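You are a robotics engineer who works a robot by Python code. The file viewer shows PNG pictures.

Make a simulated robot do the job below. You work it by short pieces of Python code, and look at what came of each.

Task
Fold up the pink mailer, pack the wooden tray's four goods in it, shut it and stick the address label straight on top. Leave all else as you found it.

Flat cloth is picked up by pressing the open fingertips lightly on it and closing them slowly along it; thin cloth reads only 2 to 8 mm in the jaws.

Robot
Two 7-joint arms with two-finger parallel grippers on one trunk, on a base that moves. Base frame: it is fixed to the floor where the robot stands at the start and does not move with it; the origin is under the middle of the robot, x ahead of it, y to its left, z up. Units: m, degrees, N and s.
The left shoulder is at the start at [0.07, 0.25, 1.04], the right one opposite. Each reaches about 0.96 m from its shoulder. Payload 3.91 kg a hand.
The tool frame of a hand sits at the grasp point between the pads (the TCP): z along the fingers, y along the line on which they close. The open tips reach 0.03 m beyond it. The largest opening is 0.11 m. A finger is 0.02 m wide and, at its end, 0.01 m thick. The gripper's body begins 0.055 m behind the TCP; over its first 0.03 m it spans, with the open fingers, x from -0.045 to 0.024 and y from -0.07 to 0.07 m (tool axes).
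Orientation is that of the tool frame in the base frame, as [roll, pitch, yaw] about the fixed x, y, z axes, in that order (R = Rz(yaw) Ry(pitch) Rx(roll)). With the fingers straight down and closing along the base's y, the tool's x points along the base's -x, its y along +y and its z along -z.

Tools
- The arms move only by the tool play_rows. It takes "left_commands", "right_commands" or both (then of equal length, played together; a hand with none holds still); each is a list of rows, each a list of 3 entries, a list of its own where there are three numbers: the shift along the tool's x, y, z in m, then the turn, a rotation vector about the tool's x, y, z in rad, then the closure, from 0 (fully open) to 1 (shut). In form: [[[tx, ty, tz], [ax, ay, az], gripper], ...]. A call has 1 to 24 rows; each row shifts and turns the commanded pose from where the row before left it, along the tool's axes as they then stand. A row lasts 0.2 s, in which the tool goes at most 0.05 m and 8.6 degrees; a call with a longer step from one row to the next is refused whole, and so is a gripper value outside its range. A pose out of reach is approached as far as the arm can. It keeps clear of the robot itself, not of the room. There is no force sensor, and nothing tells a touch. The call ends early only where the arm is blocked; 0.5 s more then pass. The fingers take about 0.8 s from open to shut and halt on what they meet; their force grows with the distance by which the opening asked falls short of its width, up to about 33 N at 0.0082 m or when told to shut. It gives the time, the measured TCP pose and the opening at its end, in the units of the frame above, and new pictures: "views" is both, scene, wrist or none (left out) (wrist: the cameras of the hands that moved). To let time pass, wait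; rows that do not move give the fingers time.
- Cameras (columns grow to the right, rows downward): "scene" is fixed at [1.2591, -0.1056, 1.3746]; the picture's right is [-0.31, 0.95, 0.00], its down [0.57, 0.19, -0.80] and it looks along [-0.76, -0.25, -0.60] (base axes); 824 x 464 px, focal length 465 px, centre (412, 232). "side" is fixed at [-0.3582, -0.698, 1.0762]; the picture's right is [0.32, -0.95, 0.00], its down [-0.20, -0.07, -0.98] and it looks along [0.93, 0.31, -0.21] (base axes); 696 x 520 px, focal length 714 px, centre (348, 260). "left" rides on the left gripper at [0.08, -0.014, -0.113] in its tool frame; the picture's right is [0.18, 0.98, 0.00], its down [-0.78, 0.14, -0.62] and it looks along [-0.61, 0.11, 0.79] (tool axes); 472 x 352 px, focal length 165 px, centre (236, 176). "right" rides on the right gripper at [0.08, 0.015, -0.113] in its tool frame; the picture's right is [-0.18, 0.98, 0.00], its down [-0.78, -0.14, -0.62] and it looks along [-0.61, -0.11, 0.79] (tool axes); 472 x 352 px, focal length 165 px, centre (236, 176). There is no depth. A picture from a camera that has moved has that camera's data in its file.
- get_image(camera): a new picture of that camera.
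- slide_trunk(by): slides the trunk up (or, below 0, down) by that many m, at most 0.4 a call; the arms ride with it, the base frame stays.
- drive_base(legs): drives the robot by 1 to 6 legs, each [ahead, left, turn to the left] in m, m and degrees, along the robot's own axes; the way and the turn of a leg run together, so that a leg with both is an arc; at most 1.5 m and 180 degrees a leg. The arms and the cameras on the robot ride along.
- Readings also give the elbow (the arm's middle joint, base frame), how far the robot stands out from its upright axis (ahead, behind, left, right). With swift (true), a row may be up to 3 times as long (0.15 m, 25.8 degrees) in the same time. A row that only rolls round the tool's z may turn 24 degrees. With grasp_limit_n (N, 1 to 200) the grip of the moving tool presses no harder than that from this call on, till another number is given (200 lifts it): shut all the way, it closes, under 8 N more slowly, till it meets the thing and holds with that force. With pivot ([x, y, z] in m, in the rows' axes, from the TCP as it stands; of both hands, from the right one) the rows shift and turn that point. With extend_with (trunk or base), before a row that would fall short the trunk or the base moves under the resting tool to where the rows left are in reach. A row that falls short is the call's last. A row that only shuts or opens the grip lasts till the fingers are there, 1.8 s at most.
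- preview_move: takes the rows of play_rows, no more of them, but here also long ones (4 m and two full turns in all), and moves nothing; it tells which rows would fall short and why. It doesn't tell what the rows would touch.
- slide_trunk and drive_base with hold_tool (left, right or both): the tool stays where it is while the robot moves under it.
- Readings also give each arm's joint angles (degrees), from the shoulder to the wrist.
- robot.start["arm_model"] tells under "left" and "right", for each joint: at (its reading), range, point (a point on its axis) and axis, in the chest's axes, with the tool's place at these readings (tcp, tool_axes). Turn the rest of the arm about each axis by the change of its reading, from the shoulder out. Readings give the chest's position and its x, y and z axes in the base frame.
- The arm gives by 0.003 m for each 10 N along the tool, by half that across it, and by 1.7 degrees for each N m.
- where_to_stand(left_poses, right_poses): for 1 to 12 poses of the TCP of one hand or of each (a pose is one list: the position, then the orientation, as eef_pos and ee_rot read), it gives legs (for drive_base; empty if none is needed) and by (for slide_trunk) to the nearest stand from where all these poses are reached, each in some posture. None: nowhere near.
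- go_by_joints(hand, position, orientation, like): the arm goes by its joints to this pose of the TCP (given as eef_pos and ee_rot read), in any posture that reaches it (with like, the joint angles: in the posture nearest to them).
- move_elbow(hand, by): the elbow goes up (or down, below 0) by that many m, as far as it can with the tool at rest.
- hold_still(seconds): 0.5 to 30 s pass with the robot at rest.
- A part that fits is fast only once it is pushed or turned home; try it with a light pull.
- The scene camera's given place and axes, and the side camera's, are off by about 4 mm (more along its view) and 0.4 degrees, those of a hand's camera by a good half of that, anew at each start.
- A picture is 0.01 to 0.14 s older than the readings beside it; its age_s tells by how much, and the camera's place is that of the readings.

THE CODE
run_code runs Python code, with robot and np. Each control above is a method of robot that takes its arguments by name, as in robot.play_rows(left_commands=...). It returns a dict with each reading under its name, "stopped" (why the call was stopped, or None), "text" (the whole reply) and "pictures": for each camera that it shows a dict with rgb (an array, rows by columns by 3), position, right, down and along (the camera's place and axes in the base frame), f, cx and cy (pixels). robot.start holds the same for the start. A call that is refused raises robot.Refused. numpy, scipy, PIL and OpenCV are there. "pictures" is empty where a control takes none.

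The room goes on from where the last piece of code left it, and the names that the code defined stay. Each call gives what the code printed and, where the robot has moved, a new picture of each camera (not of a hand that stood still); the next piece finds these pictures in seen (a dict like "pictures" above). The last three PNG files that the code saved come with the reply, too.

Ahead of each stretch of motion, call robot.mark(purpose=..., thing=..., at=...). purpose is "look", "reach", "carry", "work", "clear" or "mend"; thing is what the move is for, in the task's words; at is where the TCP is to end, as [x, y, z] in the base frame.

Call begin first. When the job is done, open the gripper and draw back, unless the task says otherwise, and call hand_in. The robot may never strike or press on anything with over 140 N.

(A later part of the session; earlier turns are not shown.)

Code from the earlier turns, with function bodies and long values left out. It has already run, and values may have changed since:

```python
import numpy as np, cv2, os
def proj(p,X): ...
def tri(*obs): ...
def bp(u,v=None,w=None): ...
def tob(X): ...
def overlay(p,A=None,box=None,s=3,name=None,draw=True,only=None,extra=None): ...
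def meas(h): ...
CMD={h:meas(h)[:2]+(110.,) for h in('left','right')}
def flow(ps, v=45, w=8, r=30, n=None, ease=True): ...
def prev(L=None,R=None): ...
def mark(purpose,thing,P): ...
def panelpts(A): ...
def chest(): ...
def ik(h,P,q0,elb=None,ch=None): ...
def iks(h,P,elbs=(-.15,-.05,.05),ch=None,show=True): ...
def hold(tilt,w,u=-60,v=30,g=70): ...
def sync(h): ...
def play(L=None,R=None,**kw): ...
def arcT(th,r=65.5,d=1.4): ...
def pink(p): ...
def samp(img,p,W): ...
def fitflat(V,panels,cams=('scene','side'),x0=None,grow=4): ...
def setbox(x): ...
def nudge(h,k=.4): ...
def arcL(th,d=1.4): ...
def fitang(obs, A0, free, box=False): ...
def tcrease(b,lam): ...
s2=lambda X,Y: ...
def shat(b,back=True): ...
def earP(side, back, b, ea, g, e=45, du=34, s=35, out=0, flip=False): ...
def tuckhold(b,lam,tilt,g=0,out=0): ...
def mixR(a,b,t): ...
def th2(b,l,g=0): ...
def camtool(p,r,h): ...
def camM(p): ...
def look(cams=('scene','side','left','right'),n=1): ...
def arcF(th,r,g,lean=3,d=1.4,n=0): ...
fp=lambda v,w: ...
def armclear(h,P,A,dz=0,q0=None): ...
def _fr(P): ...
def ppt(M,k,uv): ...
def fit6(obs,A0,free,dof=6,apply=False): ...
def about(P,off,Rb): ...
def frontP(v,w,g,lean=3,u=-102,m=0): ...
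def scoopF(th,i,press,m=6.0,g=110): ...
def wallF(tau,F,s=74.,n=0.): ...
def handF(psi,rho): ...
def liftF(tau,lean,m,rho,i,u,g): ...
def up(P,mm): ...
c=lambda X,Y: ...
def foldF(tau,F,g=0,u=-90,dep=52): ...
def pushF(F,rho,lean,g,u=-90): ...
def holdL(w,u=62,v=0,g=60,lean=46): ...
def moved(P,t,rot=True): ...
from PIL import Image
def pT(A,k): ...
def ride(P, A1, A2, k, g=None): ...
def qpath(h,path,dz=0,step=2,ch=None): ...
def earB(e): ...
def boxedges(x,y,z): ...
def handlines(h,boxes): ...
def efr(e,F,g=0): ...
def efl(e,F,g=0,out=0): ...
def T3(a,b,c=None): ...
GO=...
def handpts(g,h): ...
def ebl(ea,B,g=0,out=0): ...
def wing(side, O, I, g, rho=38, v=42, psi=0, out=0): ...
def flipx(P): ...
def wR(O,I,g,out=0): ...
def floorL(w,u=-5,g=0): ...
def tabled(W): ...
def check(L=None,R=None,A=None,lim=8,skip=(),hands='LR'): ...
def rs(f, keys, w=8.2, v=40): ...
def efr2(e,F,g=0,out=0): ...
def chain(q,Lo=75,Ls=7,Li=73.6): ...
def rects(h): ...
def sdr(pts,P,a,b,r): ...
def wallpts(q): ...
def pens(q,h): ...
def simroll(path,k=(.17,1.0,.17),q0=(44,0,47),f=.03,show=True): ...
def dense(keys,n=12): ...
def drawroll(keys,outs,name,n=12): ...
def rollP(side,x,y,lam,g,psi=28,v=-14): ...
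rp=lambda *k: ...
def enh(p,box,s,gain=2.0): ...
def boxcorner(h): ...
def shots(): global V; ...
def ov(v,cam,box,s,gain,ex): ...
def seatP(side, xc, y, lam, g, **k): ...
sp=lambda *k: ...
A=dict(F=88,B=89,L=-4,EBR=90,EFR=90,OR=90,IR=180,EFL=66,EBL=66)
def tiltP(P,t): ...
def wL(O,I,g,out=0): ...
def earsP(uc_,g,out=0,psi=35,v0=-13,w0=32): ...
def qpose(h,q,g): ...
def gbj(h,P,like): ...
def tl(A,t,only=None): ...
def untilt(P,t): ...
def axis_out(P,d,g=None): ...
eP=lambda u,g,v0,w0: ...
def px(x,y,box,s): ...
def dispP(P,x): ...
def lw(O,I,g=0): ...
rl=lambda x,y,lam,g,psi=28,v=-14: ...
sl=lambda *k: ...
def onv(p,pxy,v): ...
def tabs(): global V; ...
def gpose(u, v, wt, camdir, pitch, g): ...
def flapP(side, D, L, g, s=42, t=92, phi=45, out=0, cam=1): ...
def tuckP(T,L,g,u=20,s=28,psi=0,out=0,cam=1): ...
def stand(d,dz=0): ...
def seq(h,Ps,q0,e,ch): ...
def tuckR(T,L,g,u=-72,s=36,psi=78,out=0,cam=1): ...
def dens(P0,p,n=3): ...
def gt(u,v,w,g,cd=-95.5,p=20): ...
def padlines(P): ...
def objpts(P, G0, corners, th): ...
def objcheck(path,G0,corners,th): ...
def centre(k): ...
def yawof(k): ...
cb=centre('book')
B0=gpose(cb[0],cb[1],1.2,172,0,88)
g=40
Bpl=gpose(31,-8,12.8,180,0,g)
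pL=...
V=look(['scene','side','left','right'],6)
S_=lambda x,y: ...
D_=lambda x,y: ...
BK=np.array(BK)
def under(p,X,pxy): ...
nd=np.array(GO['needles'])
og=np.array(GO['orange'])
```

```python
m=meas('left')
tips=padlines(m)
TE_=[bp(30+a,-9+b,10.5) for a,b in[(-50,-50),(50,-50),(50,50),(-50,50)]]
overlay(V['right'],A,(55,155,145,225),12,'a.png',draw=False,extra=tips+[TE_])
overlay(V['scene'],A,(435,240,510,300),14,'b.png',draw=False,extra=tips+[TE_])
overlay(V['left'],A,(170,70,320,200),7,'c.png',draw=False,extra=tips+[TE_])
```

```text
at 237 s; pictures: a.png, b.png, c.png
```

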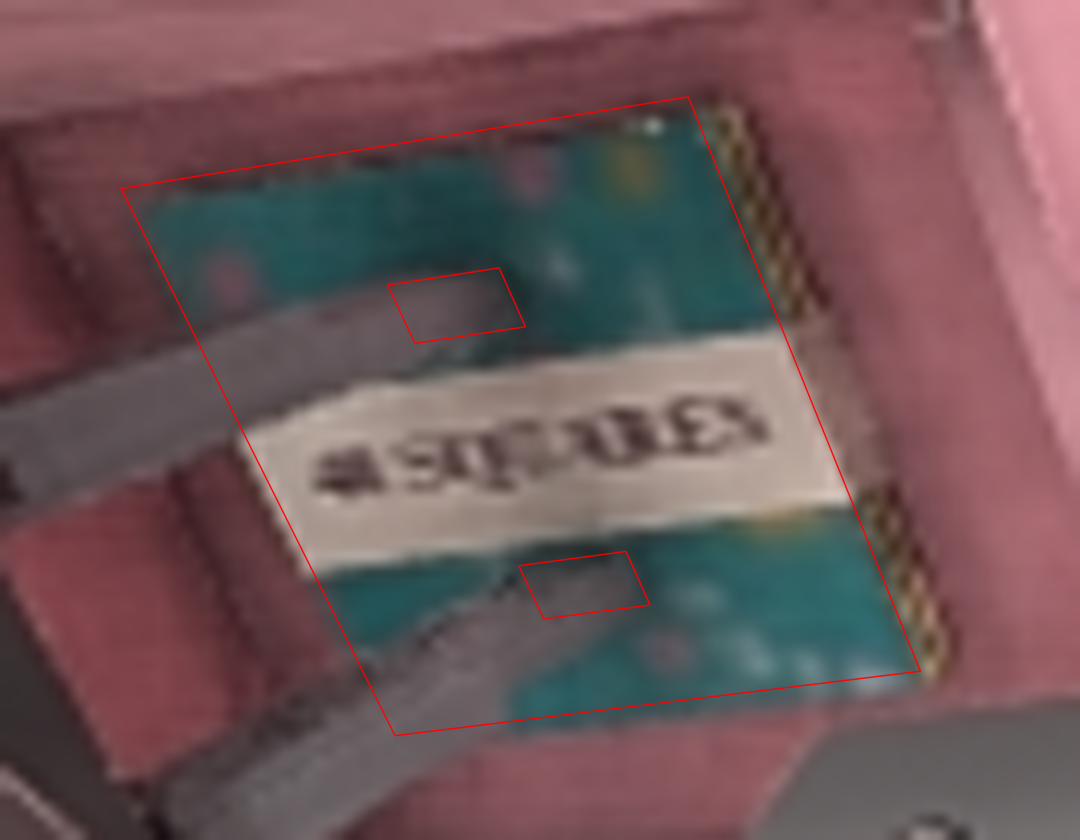

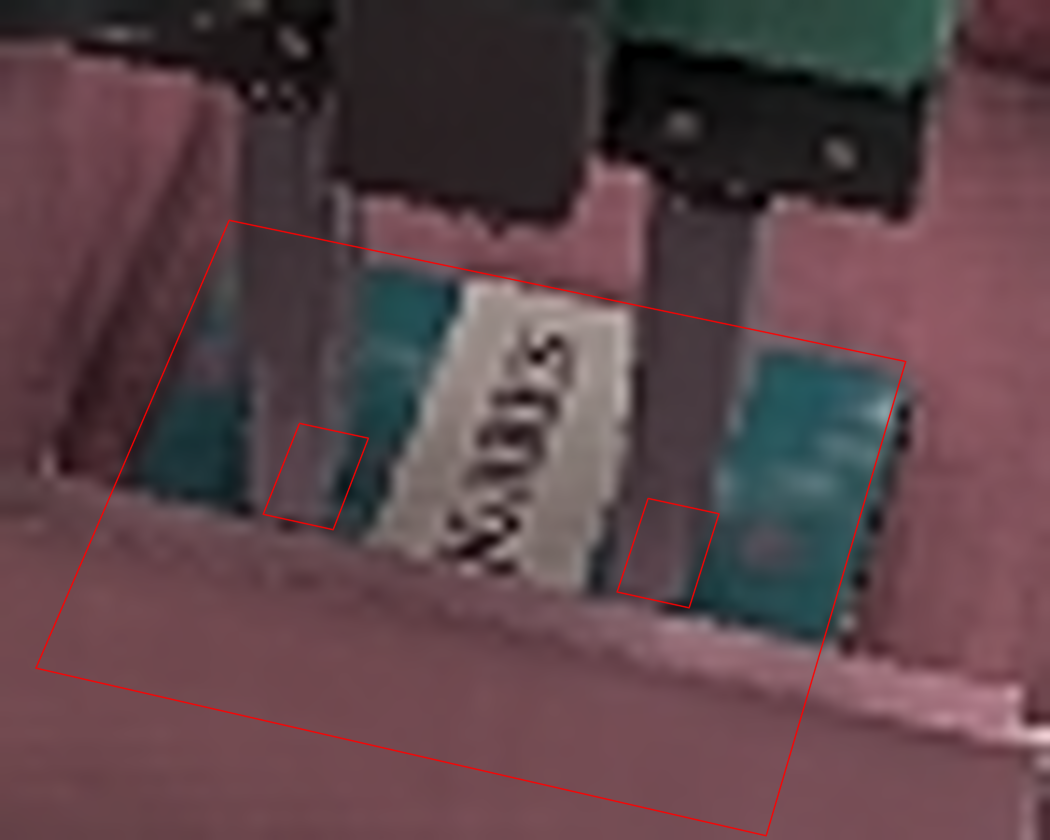

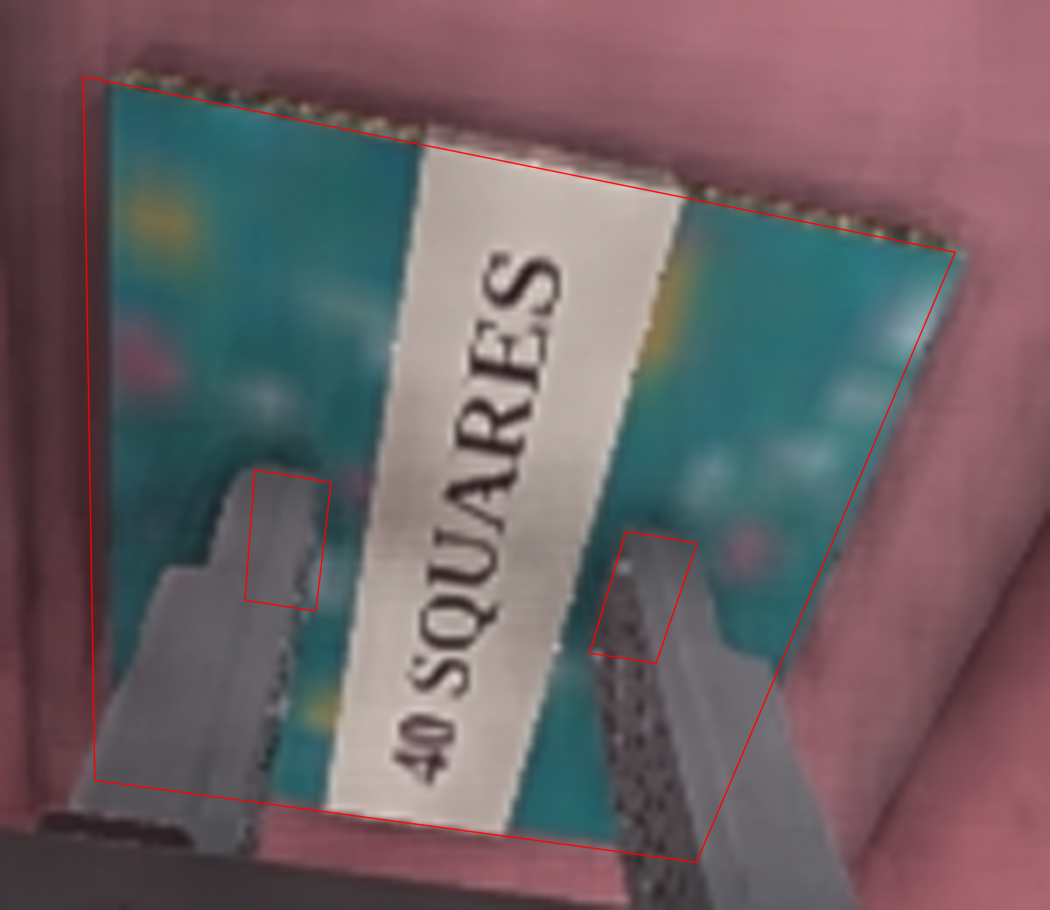

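```python
GO['book']=BK;cb=centre('book');print(cb,yawof('book'))
B0=gpose(cb[0]+.8,cb[1],2.2,171.9,-5.9,92);B1=axis_out(B0,26)
print(np.round(tob(B0[0]),1))
pL=flow([CMD['left'],gpose(31,-3,112,180,0,60),gpose(150,8,110,179,0,76),gpose(272,4,106,177,-2,88),gpose(282,-150,90,173,-5,92),axis_out(B0,56),B1],r=55,v=45)
check(L=dens(CMD['left'],pL,3),A=A,lim=20,hands='L')
mark('mend','booklet on the wooden tray',B0)
play(L=pL)
V=look(['scene','left'],4)
ex=[np.array(GO[k]) for k in('book','needles','orange','tray')]
overlay(V['left'],A,(100,20,380,220),4,'a.png',draw=False,extra=ex+padlines(B0)+padlines(meas('left')))
```

```text
[ 282.548  -250.3984   13.6415] (np.float64(-7.82238329352732), np.float64(-8.192322685795588))
[ 280.3 -250.    33.1]
clear: {'L-R': (133.2, 2)}
left tcp [ 278.7 -250.2   57.6] err [ 1.  -0.6 -1.3] ang 0.1 open 91.7 q [  94   32 -120   73  -83   67  -61] elb [435  45 406]
at 241 s; pictures: scene, left, side, a.png
```

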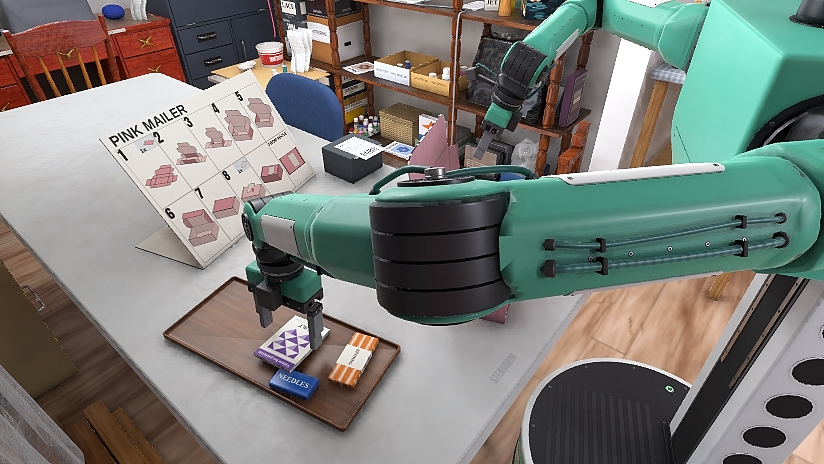

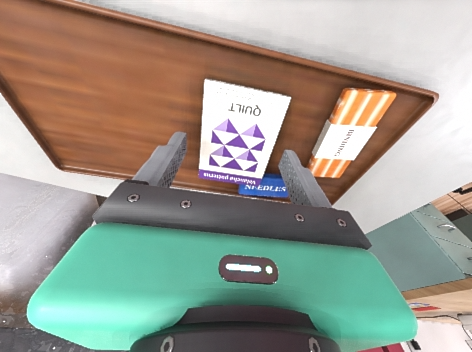

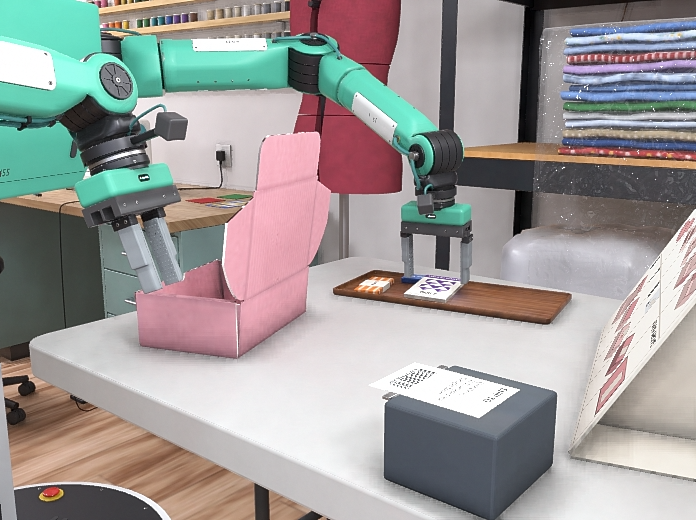

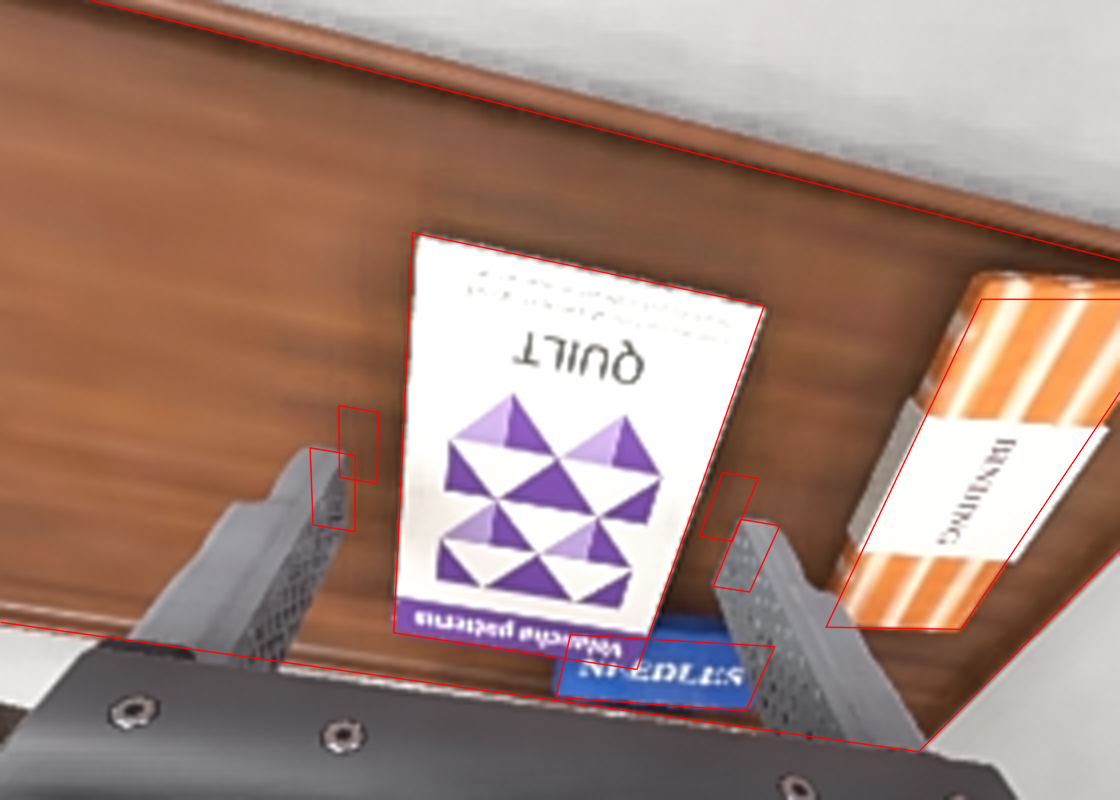

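```python
B0=gpose(cb[0]+.8,cb[1]+.5,1.0,171.9,-5.9,90)
play(L=[axis_out(B0,8),B0])
Vg=look(['side'],3)
play(L=[(B0[0],B0[1],0.)],grasp_limit_n=24)
mark('carry','booklet into the pink mailer',Bpl)
play(L=[up((B0[0],B0[1],0.),8),up((B0[0],B0[1],0.),28)])
V=look(['scene','left','side'],4)
Image.fromarray(np.vstack([enh(Vg['side'],(370,245,490,310),8,1.0),enh(V['side'],(370,235,490,300),8,1.0)])).save('b.png')
overlay(V['left'],A,(100,20,380,220),4,'a.png',draw=False,extra=[(BK-B0[0])+CMD['left'][0]])
```

```text
left tcp [ 280.4 -250.7   32.4] err [ 0.1 -1.2  0.5] ang 0.3 open 89.7 q [  92   31 -120   71  -84   65  -62] elb [432  40 388]
left tcp [ 280.4 -250.9   32.4] err [ 0.1 -1.4  0.5] ang 0.2 open 74.2 q [  92   31 -120   71  -84   65  -62] elb [432  40 388]
left tcp [ 282.  -250.9   59.2] err [ 1.7 -1.5 -0.7] ang 0.2 open 74.2 q [  94   32 -121   73  -83   67  -61] elb [434  46 405]
at 244 s; pictures: scene, left, side, b.png, a.png
```

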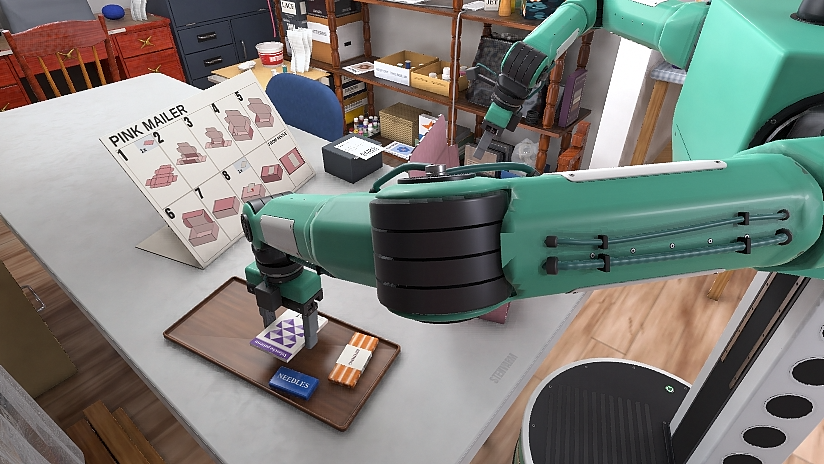

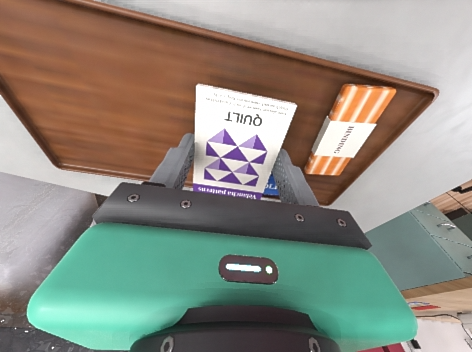

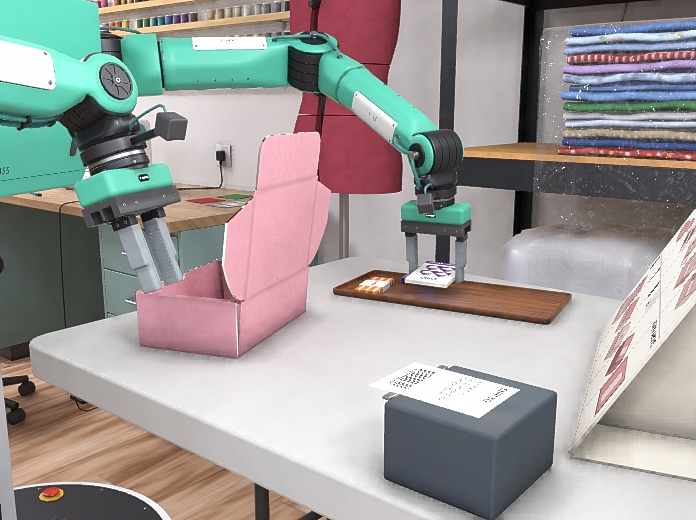

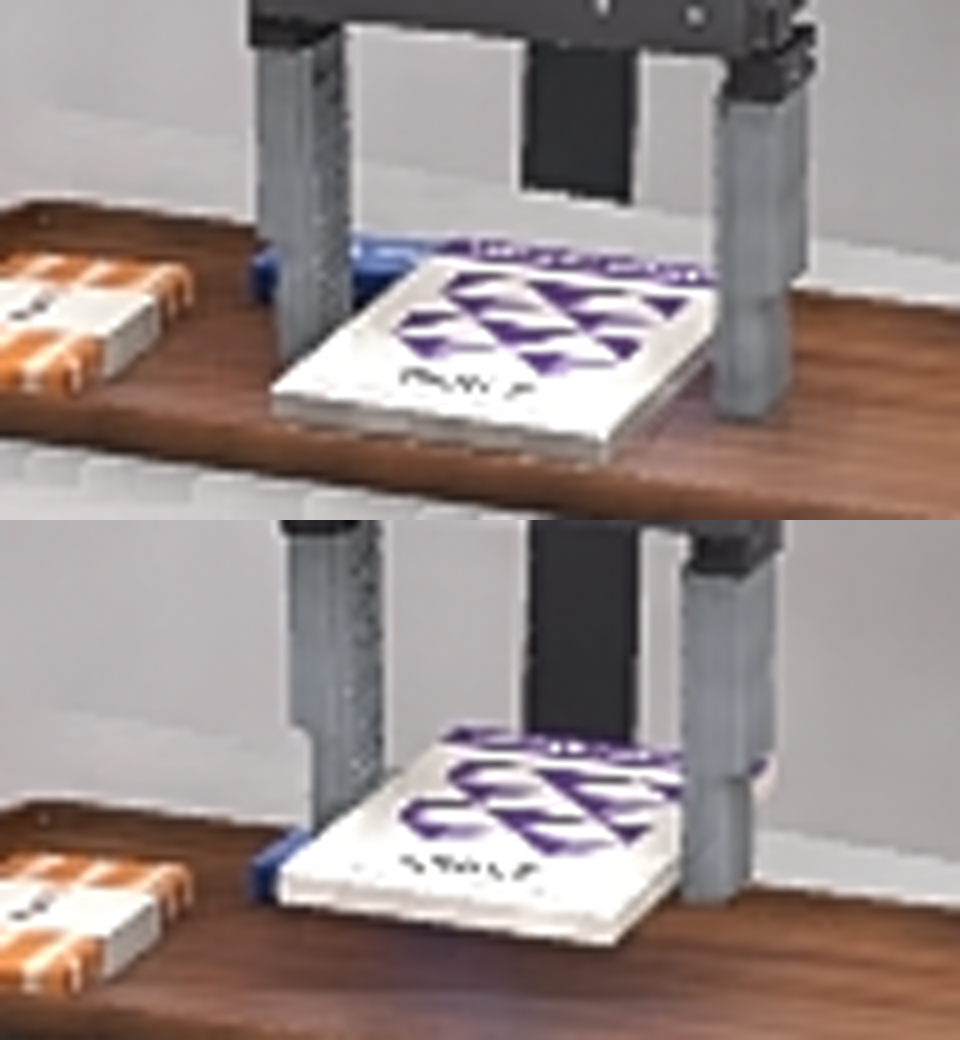

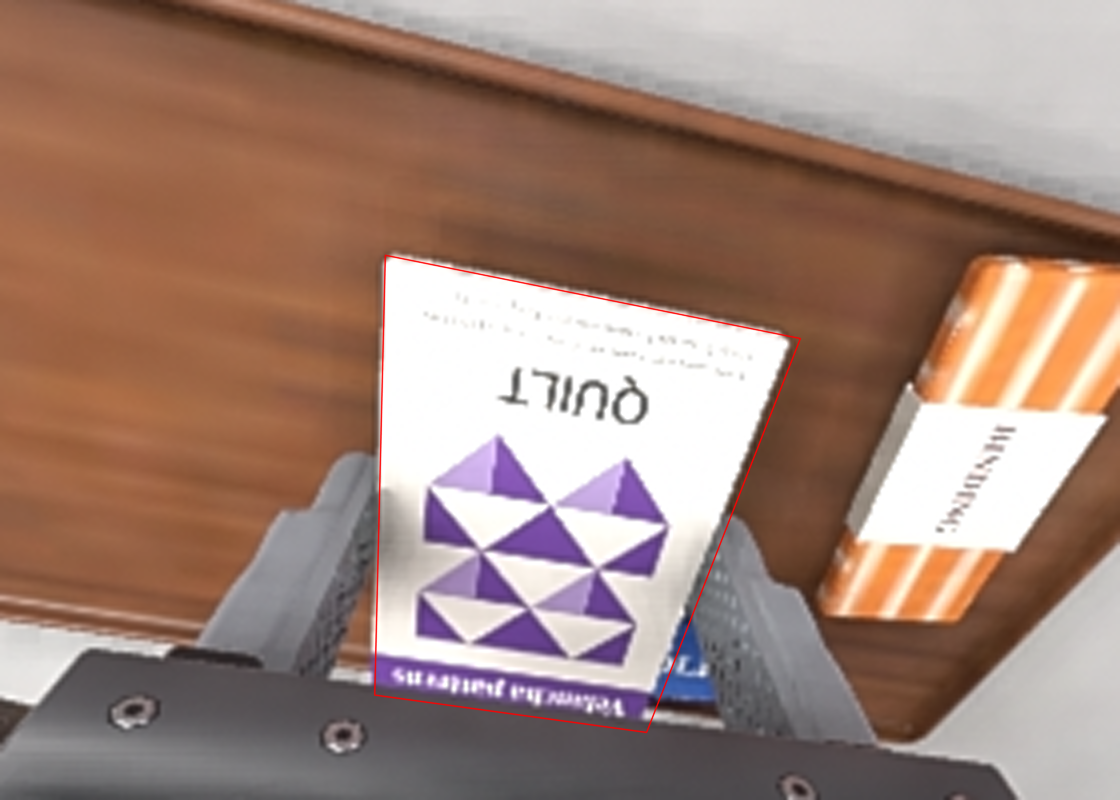

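```python
g=0
Bpl=gpose(31,-7.5,11.0,180,0,g)
pL=flow([CMD['left'],gpose(283,-240,62,172.5,-5,g),gpose(280,-140,92,175,-2,g),gpose(268,8,104,178,0,g),gpose(110,6,104,180,0,g),gpose(31,-2,102,180,0,g),gpose(31,-7.5,20,180,0,g)],r=70,v=40)+[Bpl]
play(L=pL)
V=look(['scene','left','right'],3)
overlay(V['left'],A,(60,0,420,230),3,'a.png',only=['base','F','B','OL','OR','IR','IL'],extra=[(BK-B0[0])@(CMD['left'][1]@B0[1].T).T+CMD['left'][0]])
```

```text
left tcp [31.7 -8.  41.5] err [ 0.7 -0.5  0.5] ang 0.1 open 74.2 q [  95   19 -121  113  -98   61    2] elb [356   6 411]
at 249 s; pictures: scene, left, side, a.png
```

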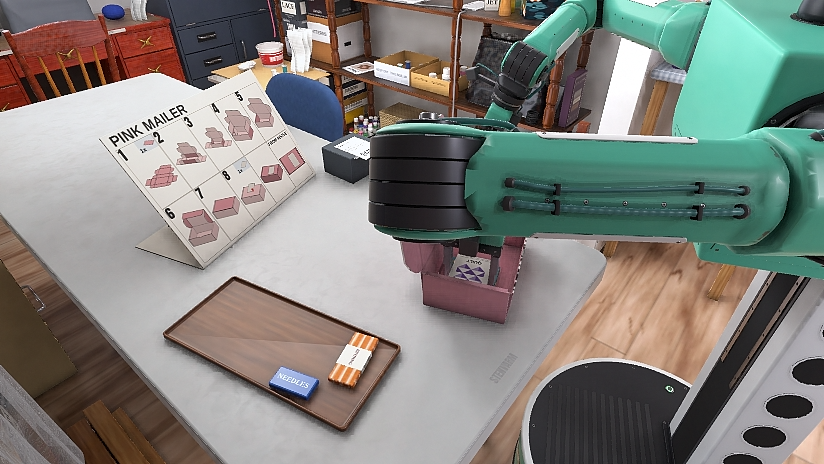

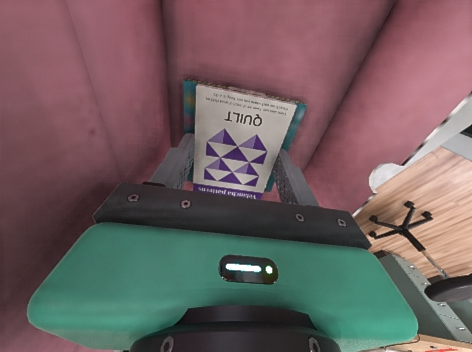

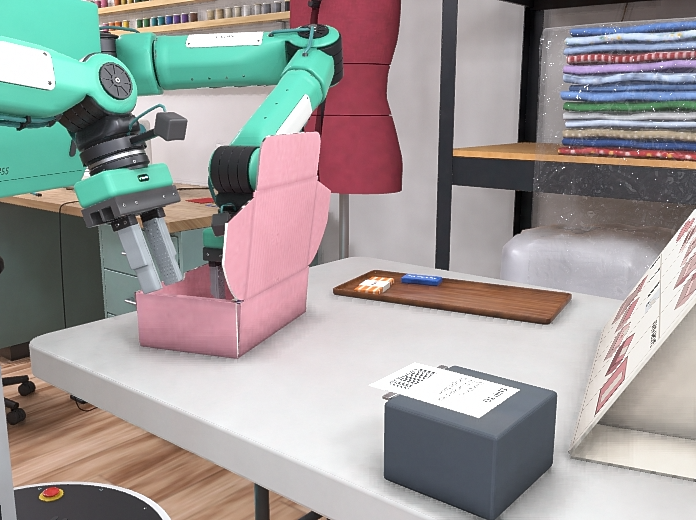

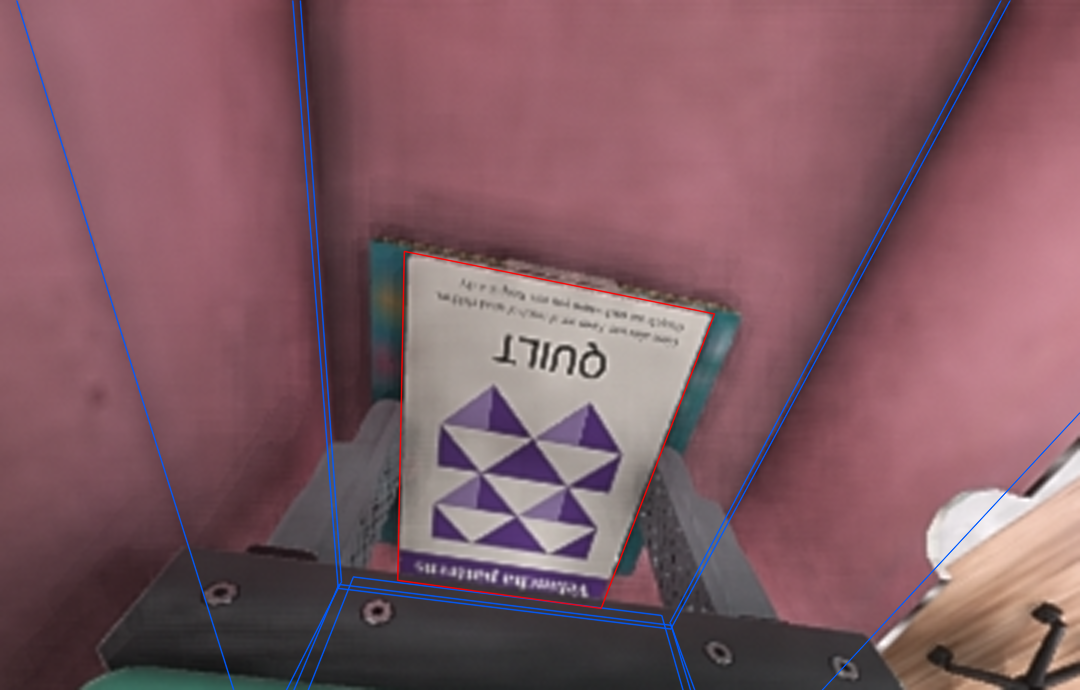

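```python
mark('clear','booklet',up(Bpl,100))
play(L=[(Bpl[0],Bpl[1],86.)])
co=centre('orange')
O0_=gpose(co[0],co[1],0.8,180.5,0,62);O1=axis_out(O0_,24)
pL=flow([CMD['left'],gpose(31,-3,114,180,0,84),gpose(150,8,110,180,0,74),gpose(274,4,106,180,0,66),gpose(280,-125,84,180.5,0,62),axis_out(O0_,50),O1],r=52,v=45)
check(L=dens(CMD['left'],pL,3)+[O0_],A=A,lim=22,hands='L')
mark('reach','orange binding on the wooden tray',O0_)
play(L=pL)
V=look(['scene','left','right'],4)
ex=[np.array(GO[k]) for k in('needles','orange','tray')]
overlay(V['left'],A,(60,20,380,240),3,'a.png',draw=False,extra=ex+padlines(O0_)+padlines(meas('left')))
Image.fromarray(enh(V['right'],(0,130,200,270),5,1.3)).save('b.png')
```

```text
left tcp [32.2 -7.  40.8] err [ 1.2  0.5 -0.2] ang 0.0 open 85.9 q [  95   19 -121  113  -98   62    2] elb [356   6 411]
clear: {'L-R': (133.2, 2), 'L.f+/table': (3.3, 39), 'L.f+/base': (19.1, 0), 'L.f-/table': (3.3, 39), 'L.f-/base': (19.1, 0), 'L.f-/B': (13.7, 0), 'L.f-/L': (15.2, 0), 'L.body/L': (20.7, 0)}
left tcp [ 278.8 -141.2   53.9] err [ 0.2 -0.3 -0.9] ang 0.1 open 62.1 q [  99   44 -124   97  -86   61  -42] elb [504 100 420]
at 253 s; pictures: scene, left, side, a.png, b.png
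```

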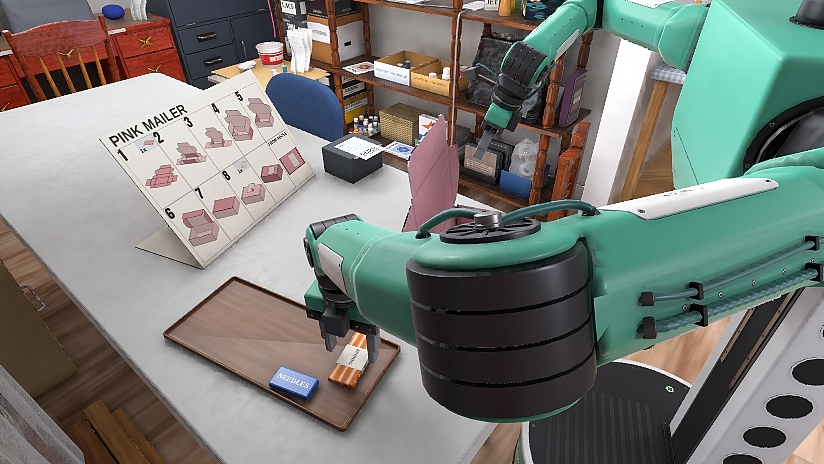

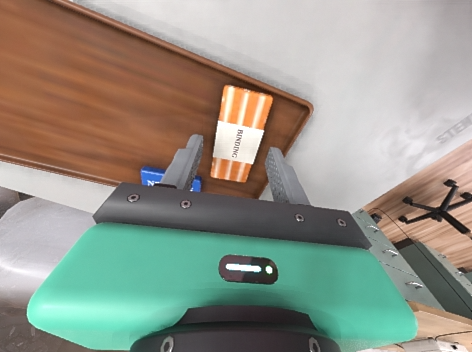

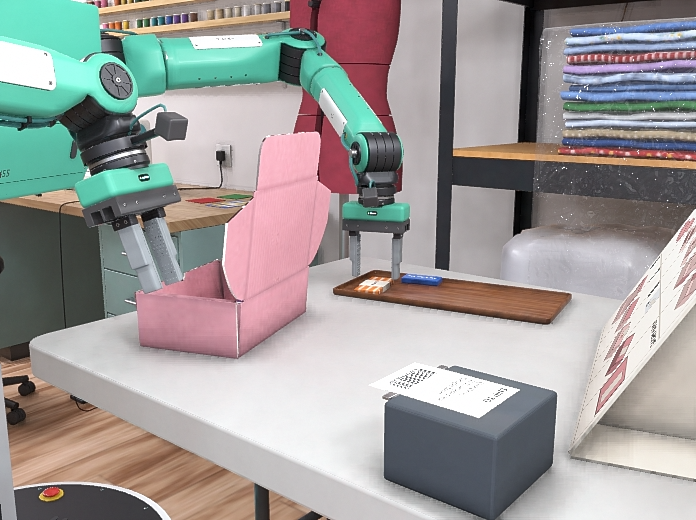

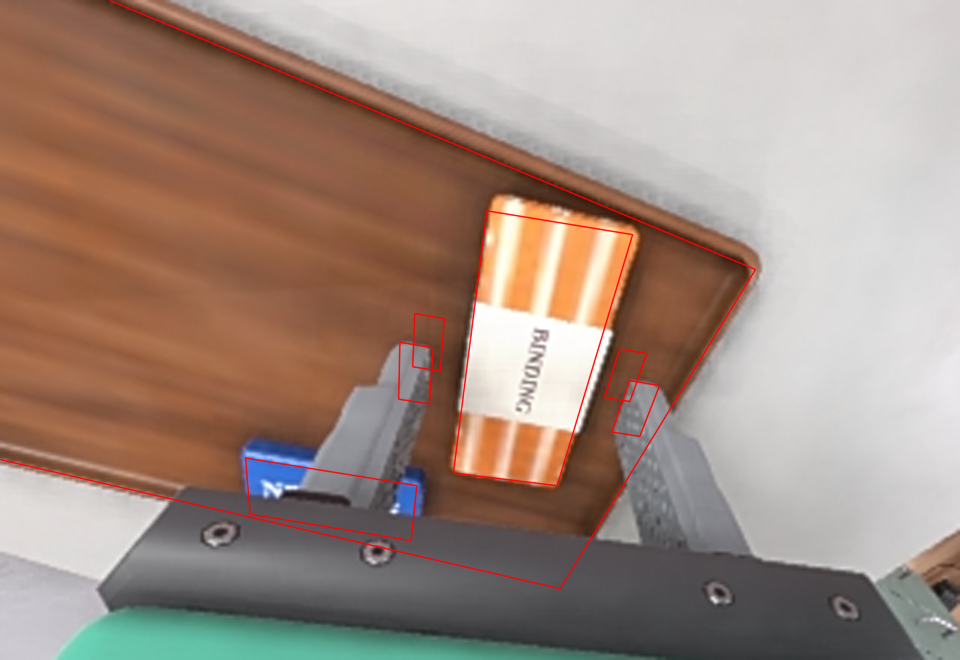

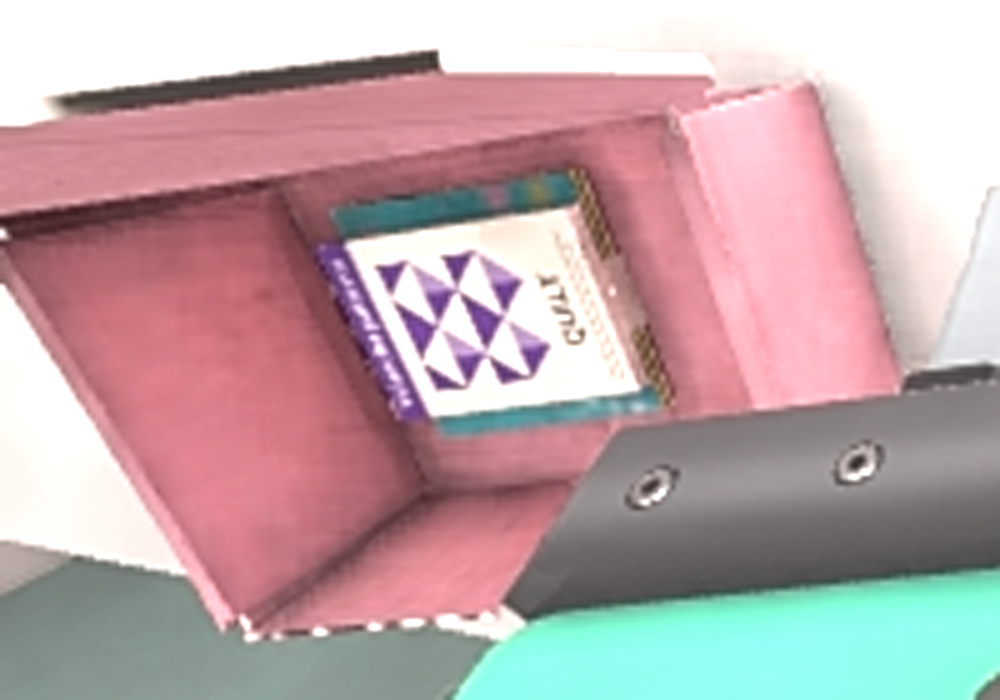

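```python
O0_=gpose(277.3,-140.6,0.5,180,0,58)
play(L=[axis_out(O0_,8),O0_])
play(L=[(O0_[0],O0_[1],0.)],grasp_limit_n=20)
Opl=gpose(-61,-8,0.6,90,0,0)
mark('carry','orange binding into the pink mailer',Opl)
play(L=[up((O0_[0],O0_[1],0.),8),up((O0_[0],O0_[1],0.),28)])
V=look(['scene','left','side'],4)
Image.fromarray(enh(V['side'],(330,235,450,300),8,1.0)).save('b.png')
g=0
pL=flow([CMD['left'],gpose(279,-125,72,178,0,g),gpose(272,10,104,155,0,g),gpose(100,10,104,118,0,g),gpose(-61,-2,102,92,0,g),gpose(-61,-8,12,90,0,g)],r=65,v=40)+[Opl]
D=[(P[0],P[1],56.) for P in dens(CMD['left'],pL,2)]
check(L=D,A=A,lim=25,hands='L');objcheck(D,O0_,GO['orange'],11);prev(L=pL)
```

```text
left tcp [ 276.4 -141.9   32.7] err [-0.9 -1.3  2.2] ang 0.1 open 57.9 q [  96   43 -124   95  -88   60  -43] elb [500  91 412]
left tcp [ 276.3 -141.9   32.7] err [-1.  -1.3  2.2] ang 0.1 open 43.0 q [  96   43 -124   95  -88   60  -43] elb [500  91 412]
left tcp [ 276.8 -141.1   57.6] err [-0.5 -0.5 -0.9] ang 0.1 open 43.0 q [  99   44 -123   97  -87   62  -43] elb [505 103 422]
clear: {'L-R': (88.2, 27), 'L.f+/table': (3.1, 33), 'L.f-/table': (3.1, 33), 'L.cam/DL': (21.2, 3), 'L.f-/EFR': (11.1, 33), 'L.f-/EBR': (10.3, 33), 'L.f-/OR': (12.7, 33), 'L.f-/IR': (6.2, 33), 'L.f+/base': (1.8, 33), 'L.f-/base': (1.8, 33), 'L.body/OR': (13.3, 33), 'L.body/IR': (13.3, 33), 'L.body/EBR': (14.5, 33), 'L.body/EFR': (21.2, 33)}
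obj: {'base': (0.8, 33), 'B': (17.2, 33), 'L': (25.3, 27), 'IR': (26.9, 33)}
preview: every row is in reach
at 255 s; pictures: scene, left, side, b.png
```

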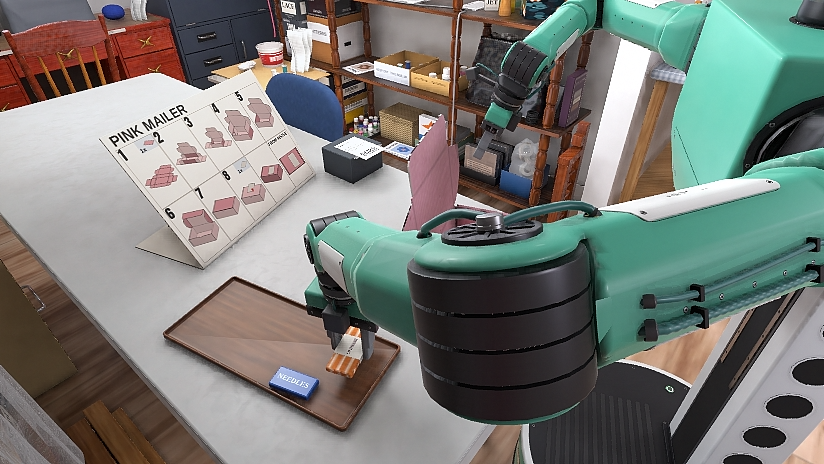

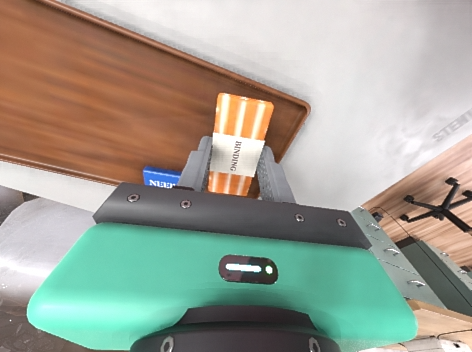

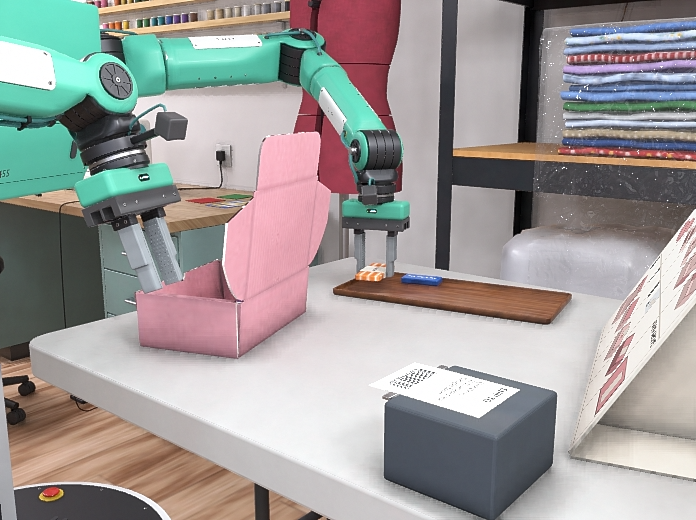

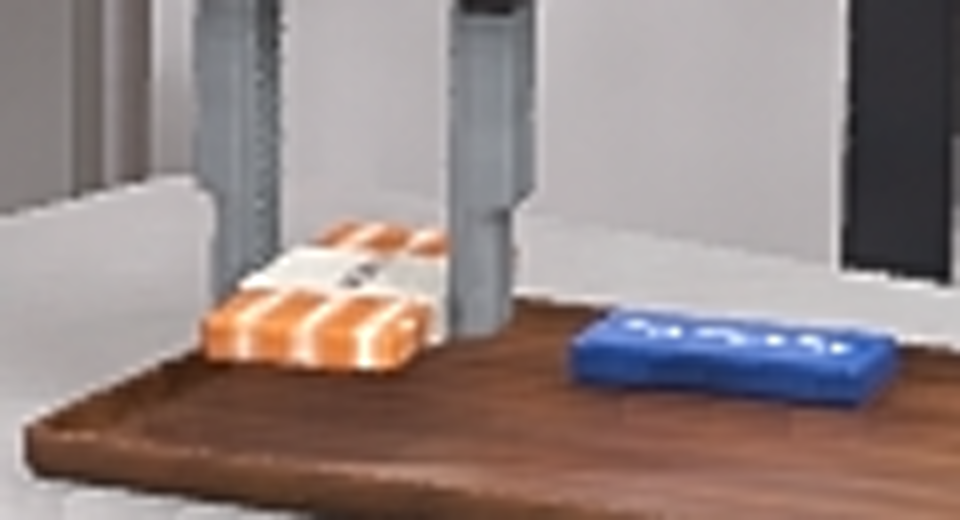

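```python
Opl=gpose(-63,-8,0.8,90,0,0)
pL=flow([CMD['left'],gpose(280,-127,72,178,0,g),gpose(274,10,104,155,0,g),gpose(100,10,104,118,0,g),gpose(-63,-2,102,92,0,g),gpose(-63,-8,12,90,0,g)],r=65,v=40)+[Opl]
play(L=pL)
V=look(['scene','left','right'],3)
overlay(V['left'],A,(60,0,420,230),3,'a.png',only=['base','F','B','OL','OR','IR','IL'])
```

```text
left tcp [-63.7  -9.2  32.1] err [-0.7 -1.2  1.3] ang 0.2 open 43.0 q [  92    6 -118  103  -94   63  -85] elb [267 -15 391]
at 259 s; pictures: scene, left, side, a.png
```

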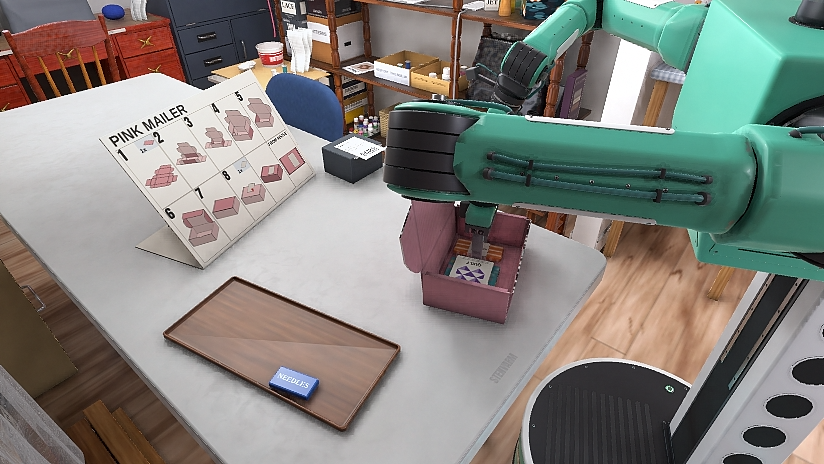

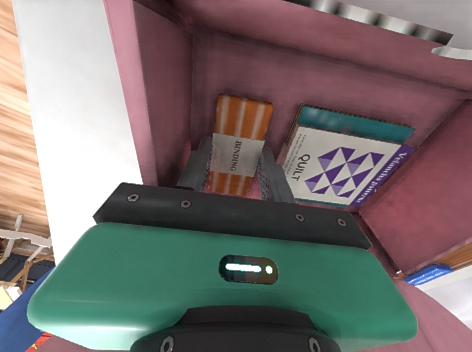

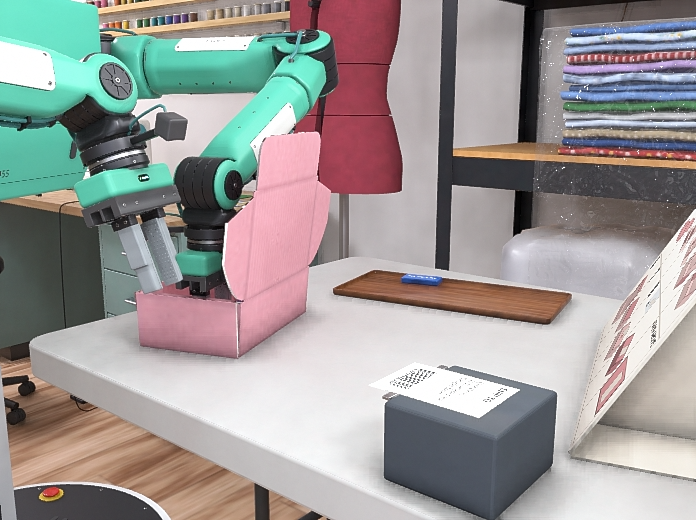

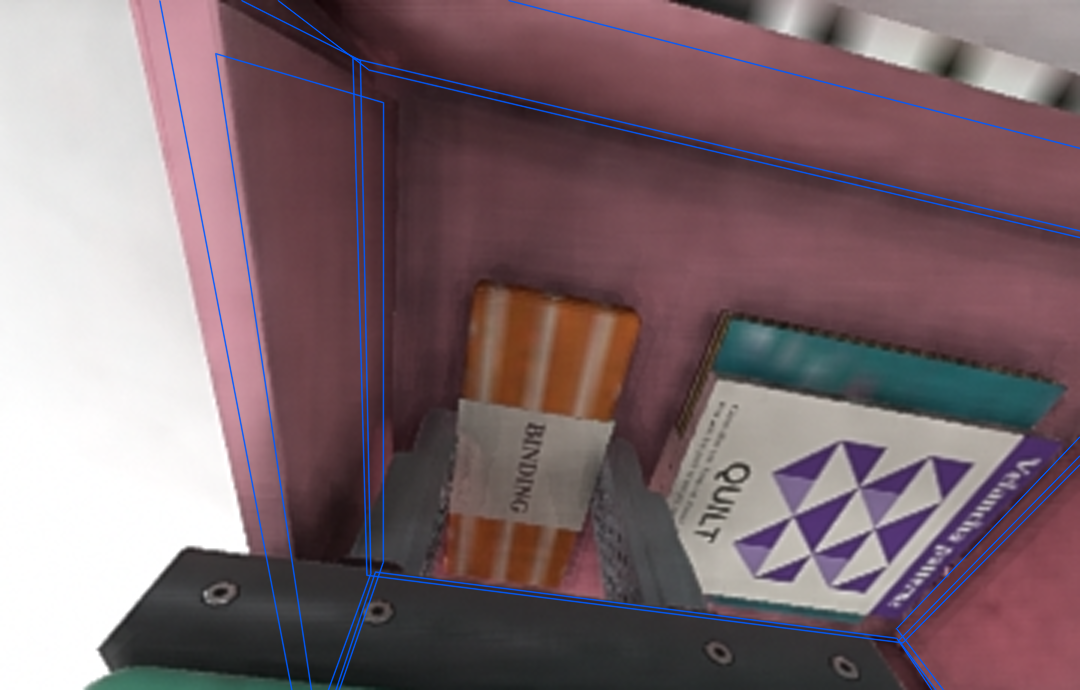

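```python
mark('clear','orange binding',up(Opl,100))
play(L=[(Opl[0],Opl[1],52.)])
N0=gpose(346.5,-209.7,1.2,176.7,0,82);N1=axis_out(N0,26)
pL=flow([CMD['left'],gpose(-62,-2,114,91,0,54),gpose(110,10,110,122,0,64),gpose(290,8,106,155,0,74),gpose(344,-170,84,176,0,82),axis_out(N0,50),N1],r=55,v=45)
check(L=dens(CMD['left'],pL,3)+[N0],A=A,lim=22,hands='L');prev(L=pL)
mark('reach','needles box on the wooden tray',N0)
play(L=pL)
V=look(['scene','left','right'],4)
ex=[np.array(GO[k]) for k in('needles','tray')]
overlay(V['left'],A,(130,80,350,220),5,'a.png',draw=False,extra=ex+padlines(N0)+padlines(meas('left')))
```

```text
left tcp [-63.9  -8.8  32.1] err [-0.9 -0.8  1.3] ang 0.4 open 52.0 q [  92    6 -118  103  -94   63  -85] elb [265 -14 394]
clear: {'L-R': (85.4, 5), 'L.f+/table': (3.7, 51), 'L.f+/base': (9.3, 0), 'L.f-/table': (3.7, 51), 'L.f-/base': (9.3, 0), 'L.f-/EFR': (11.6, 0), 'L.f-/EBR': (10.8, 0), 'L.f-/OR': (13.6, 3), 'L.f-/IR': (6.6, 3), 'L.body/OR': (20.8, 0), 'L.body/IR': (20.8, 0)}
preview: every row is in reach
left tcp [ 346.8 -211.    57.1] err [ 0.3 -1.3 -0.1] ang 0.1 open 82.3 q [  94   44 -118   79  -82   66  -63] elb [503  95 397]
at 264 s; pictures: scene, left, side, a.png
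```

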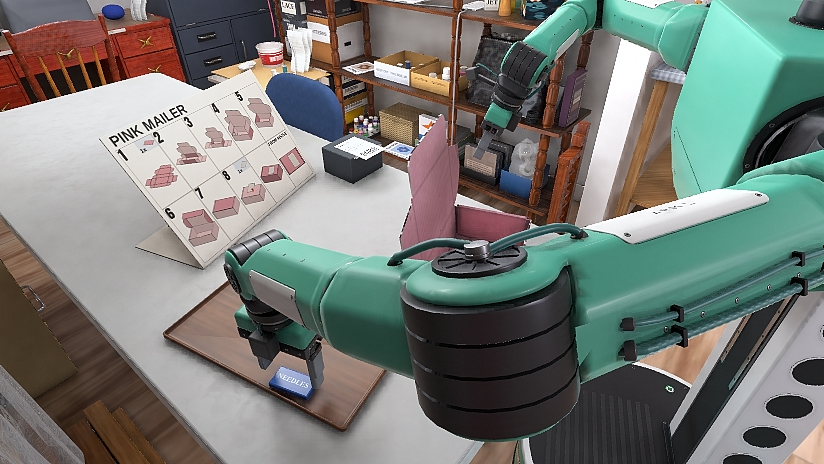

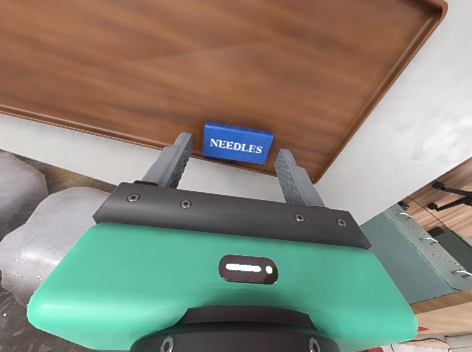

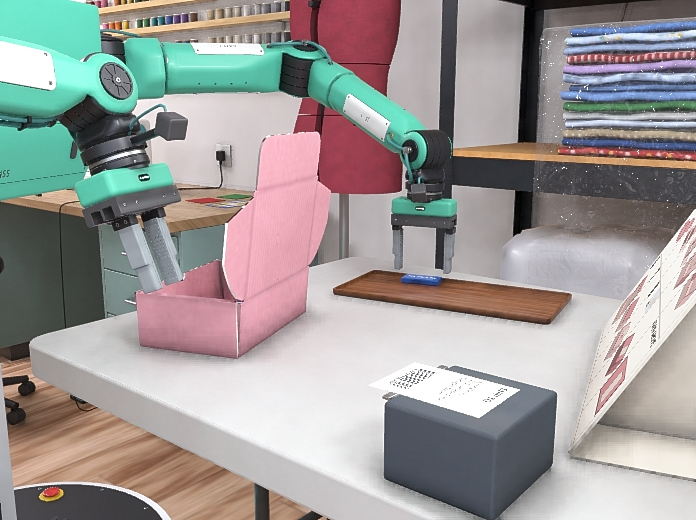

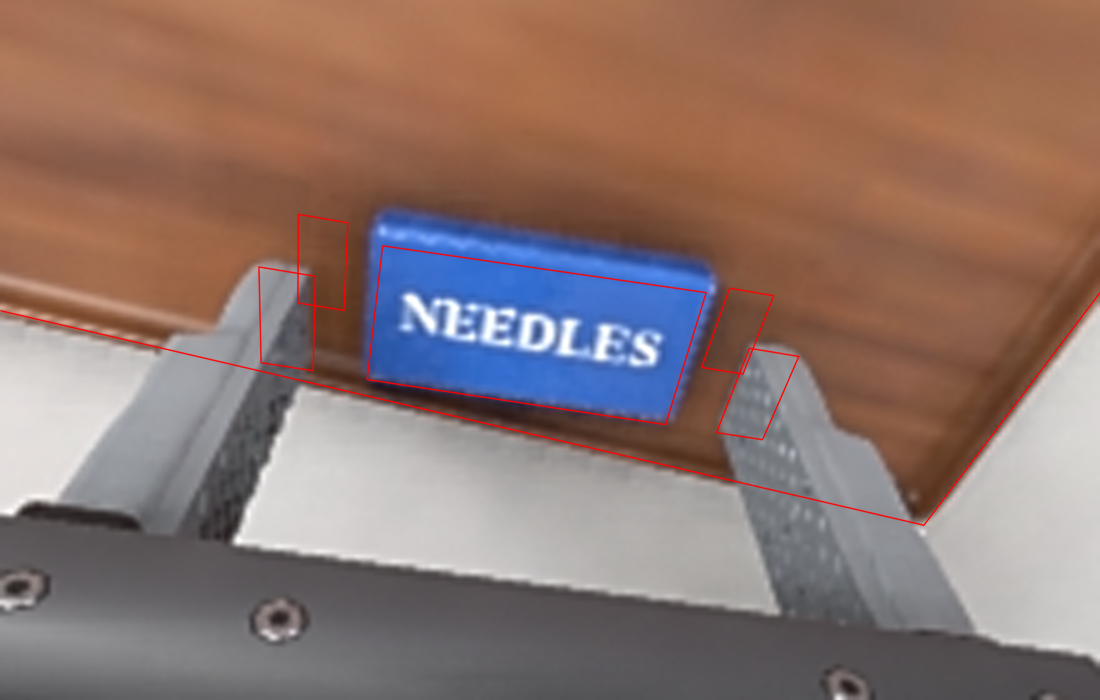

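```python
N0=gpose(347,-209.0,1.0,176.7,0,82)
play(L=[axis_out(N0,8),N0])
play(L=[(N0[0],N0[1],0.)],grasp_limit_n=18)
Npl=gpose(31,-7.5,16.8,180,0,0)
mark('carry','needles box into the pink mailer',Npl)
play(L=[up((N0[0],N0[1],0.),8),up((N0[0],N0[1],0.),28)])
V=look(['left','side'],4)
Image.fromarray(enh(V['side'],(370,235,490,300),8,1.0)).save('b.png')
```

```text
left tcp [ 347.5 -210.6   32.8] err [ 0.5 -1.6  1.8] ang 0.2 open 82.1 q [  93   42 -120   78  -81   63  -63] elb [496  92 388]
left tcp [ 347.7 -210.5   32.8] err [ 0.7 -1.5  1.8] ang 0.2 open 69.3 q [  93   42 -120   78  -81   63  -63] elb [496  92 388]
left tcp [ 347.5 -209.5   58. ] err [ 0.5 -0.5 -1. ] ang 0.1 open 69.3 q [  95   44 -120   80  -81   65  -63] elb [502  95 403]
at 266 s; pictures: scene, left, side, b.png
```

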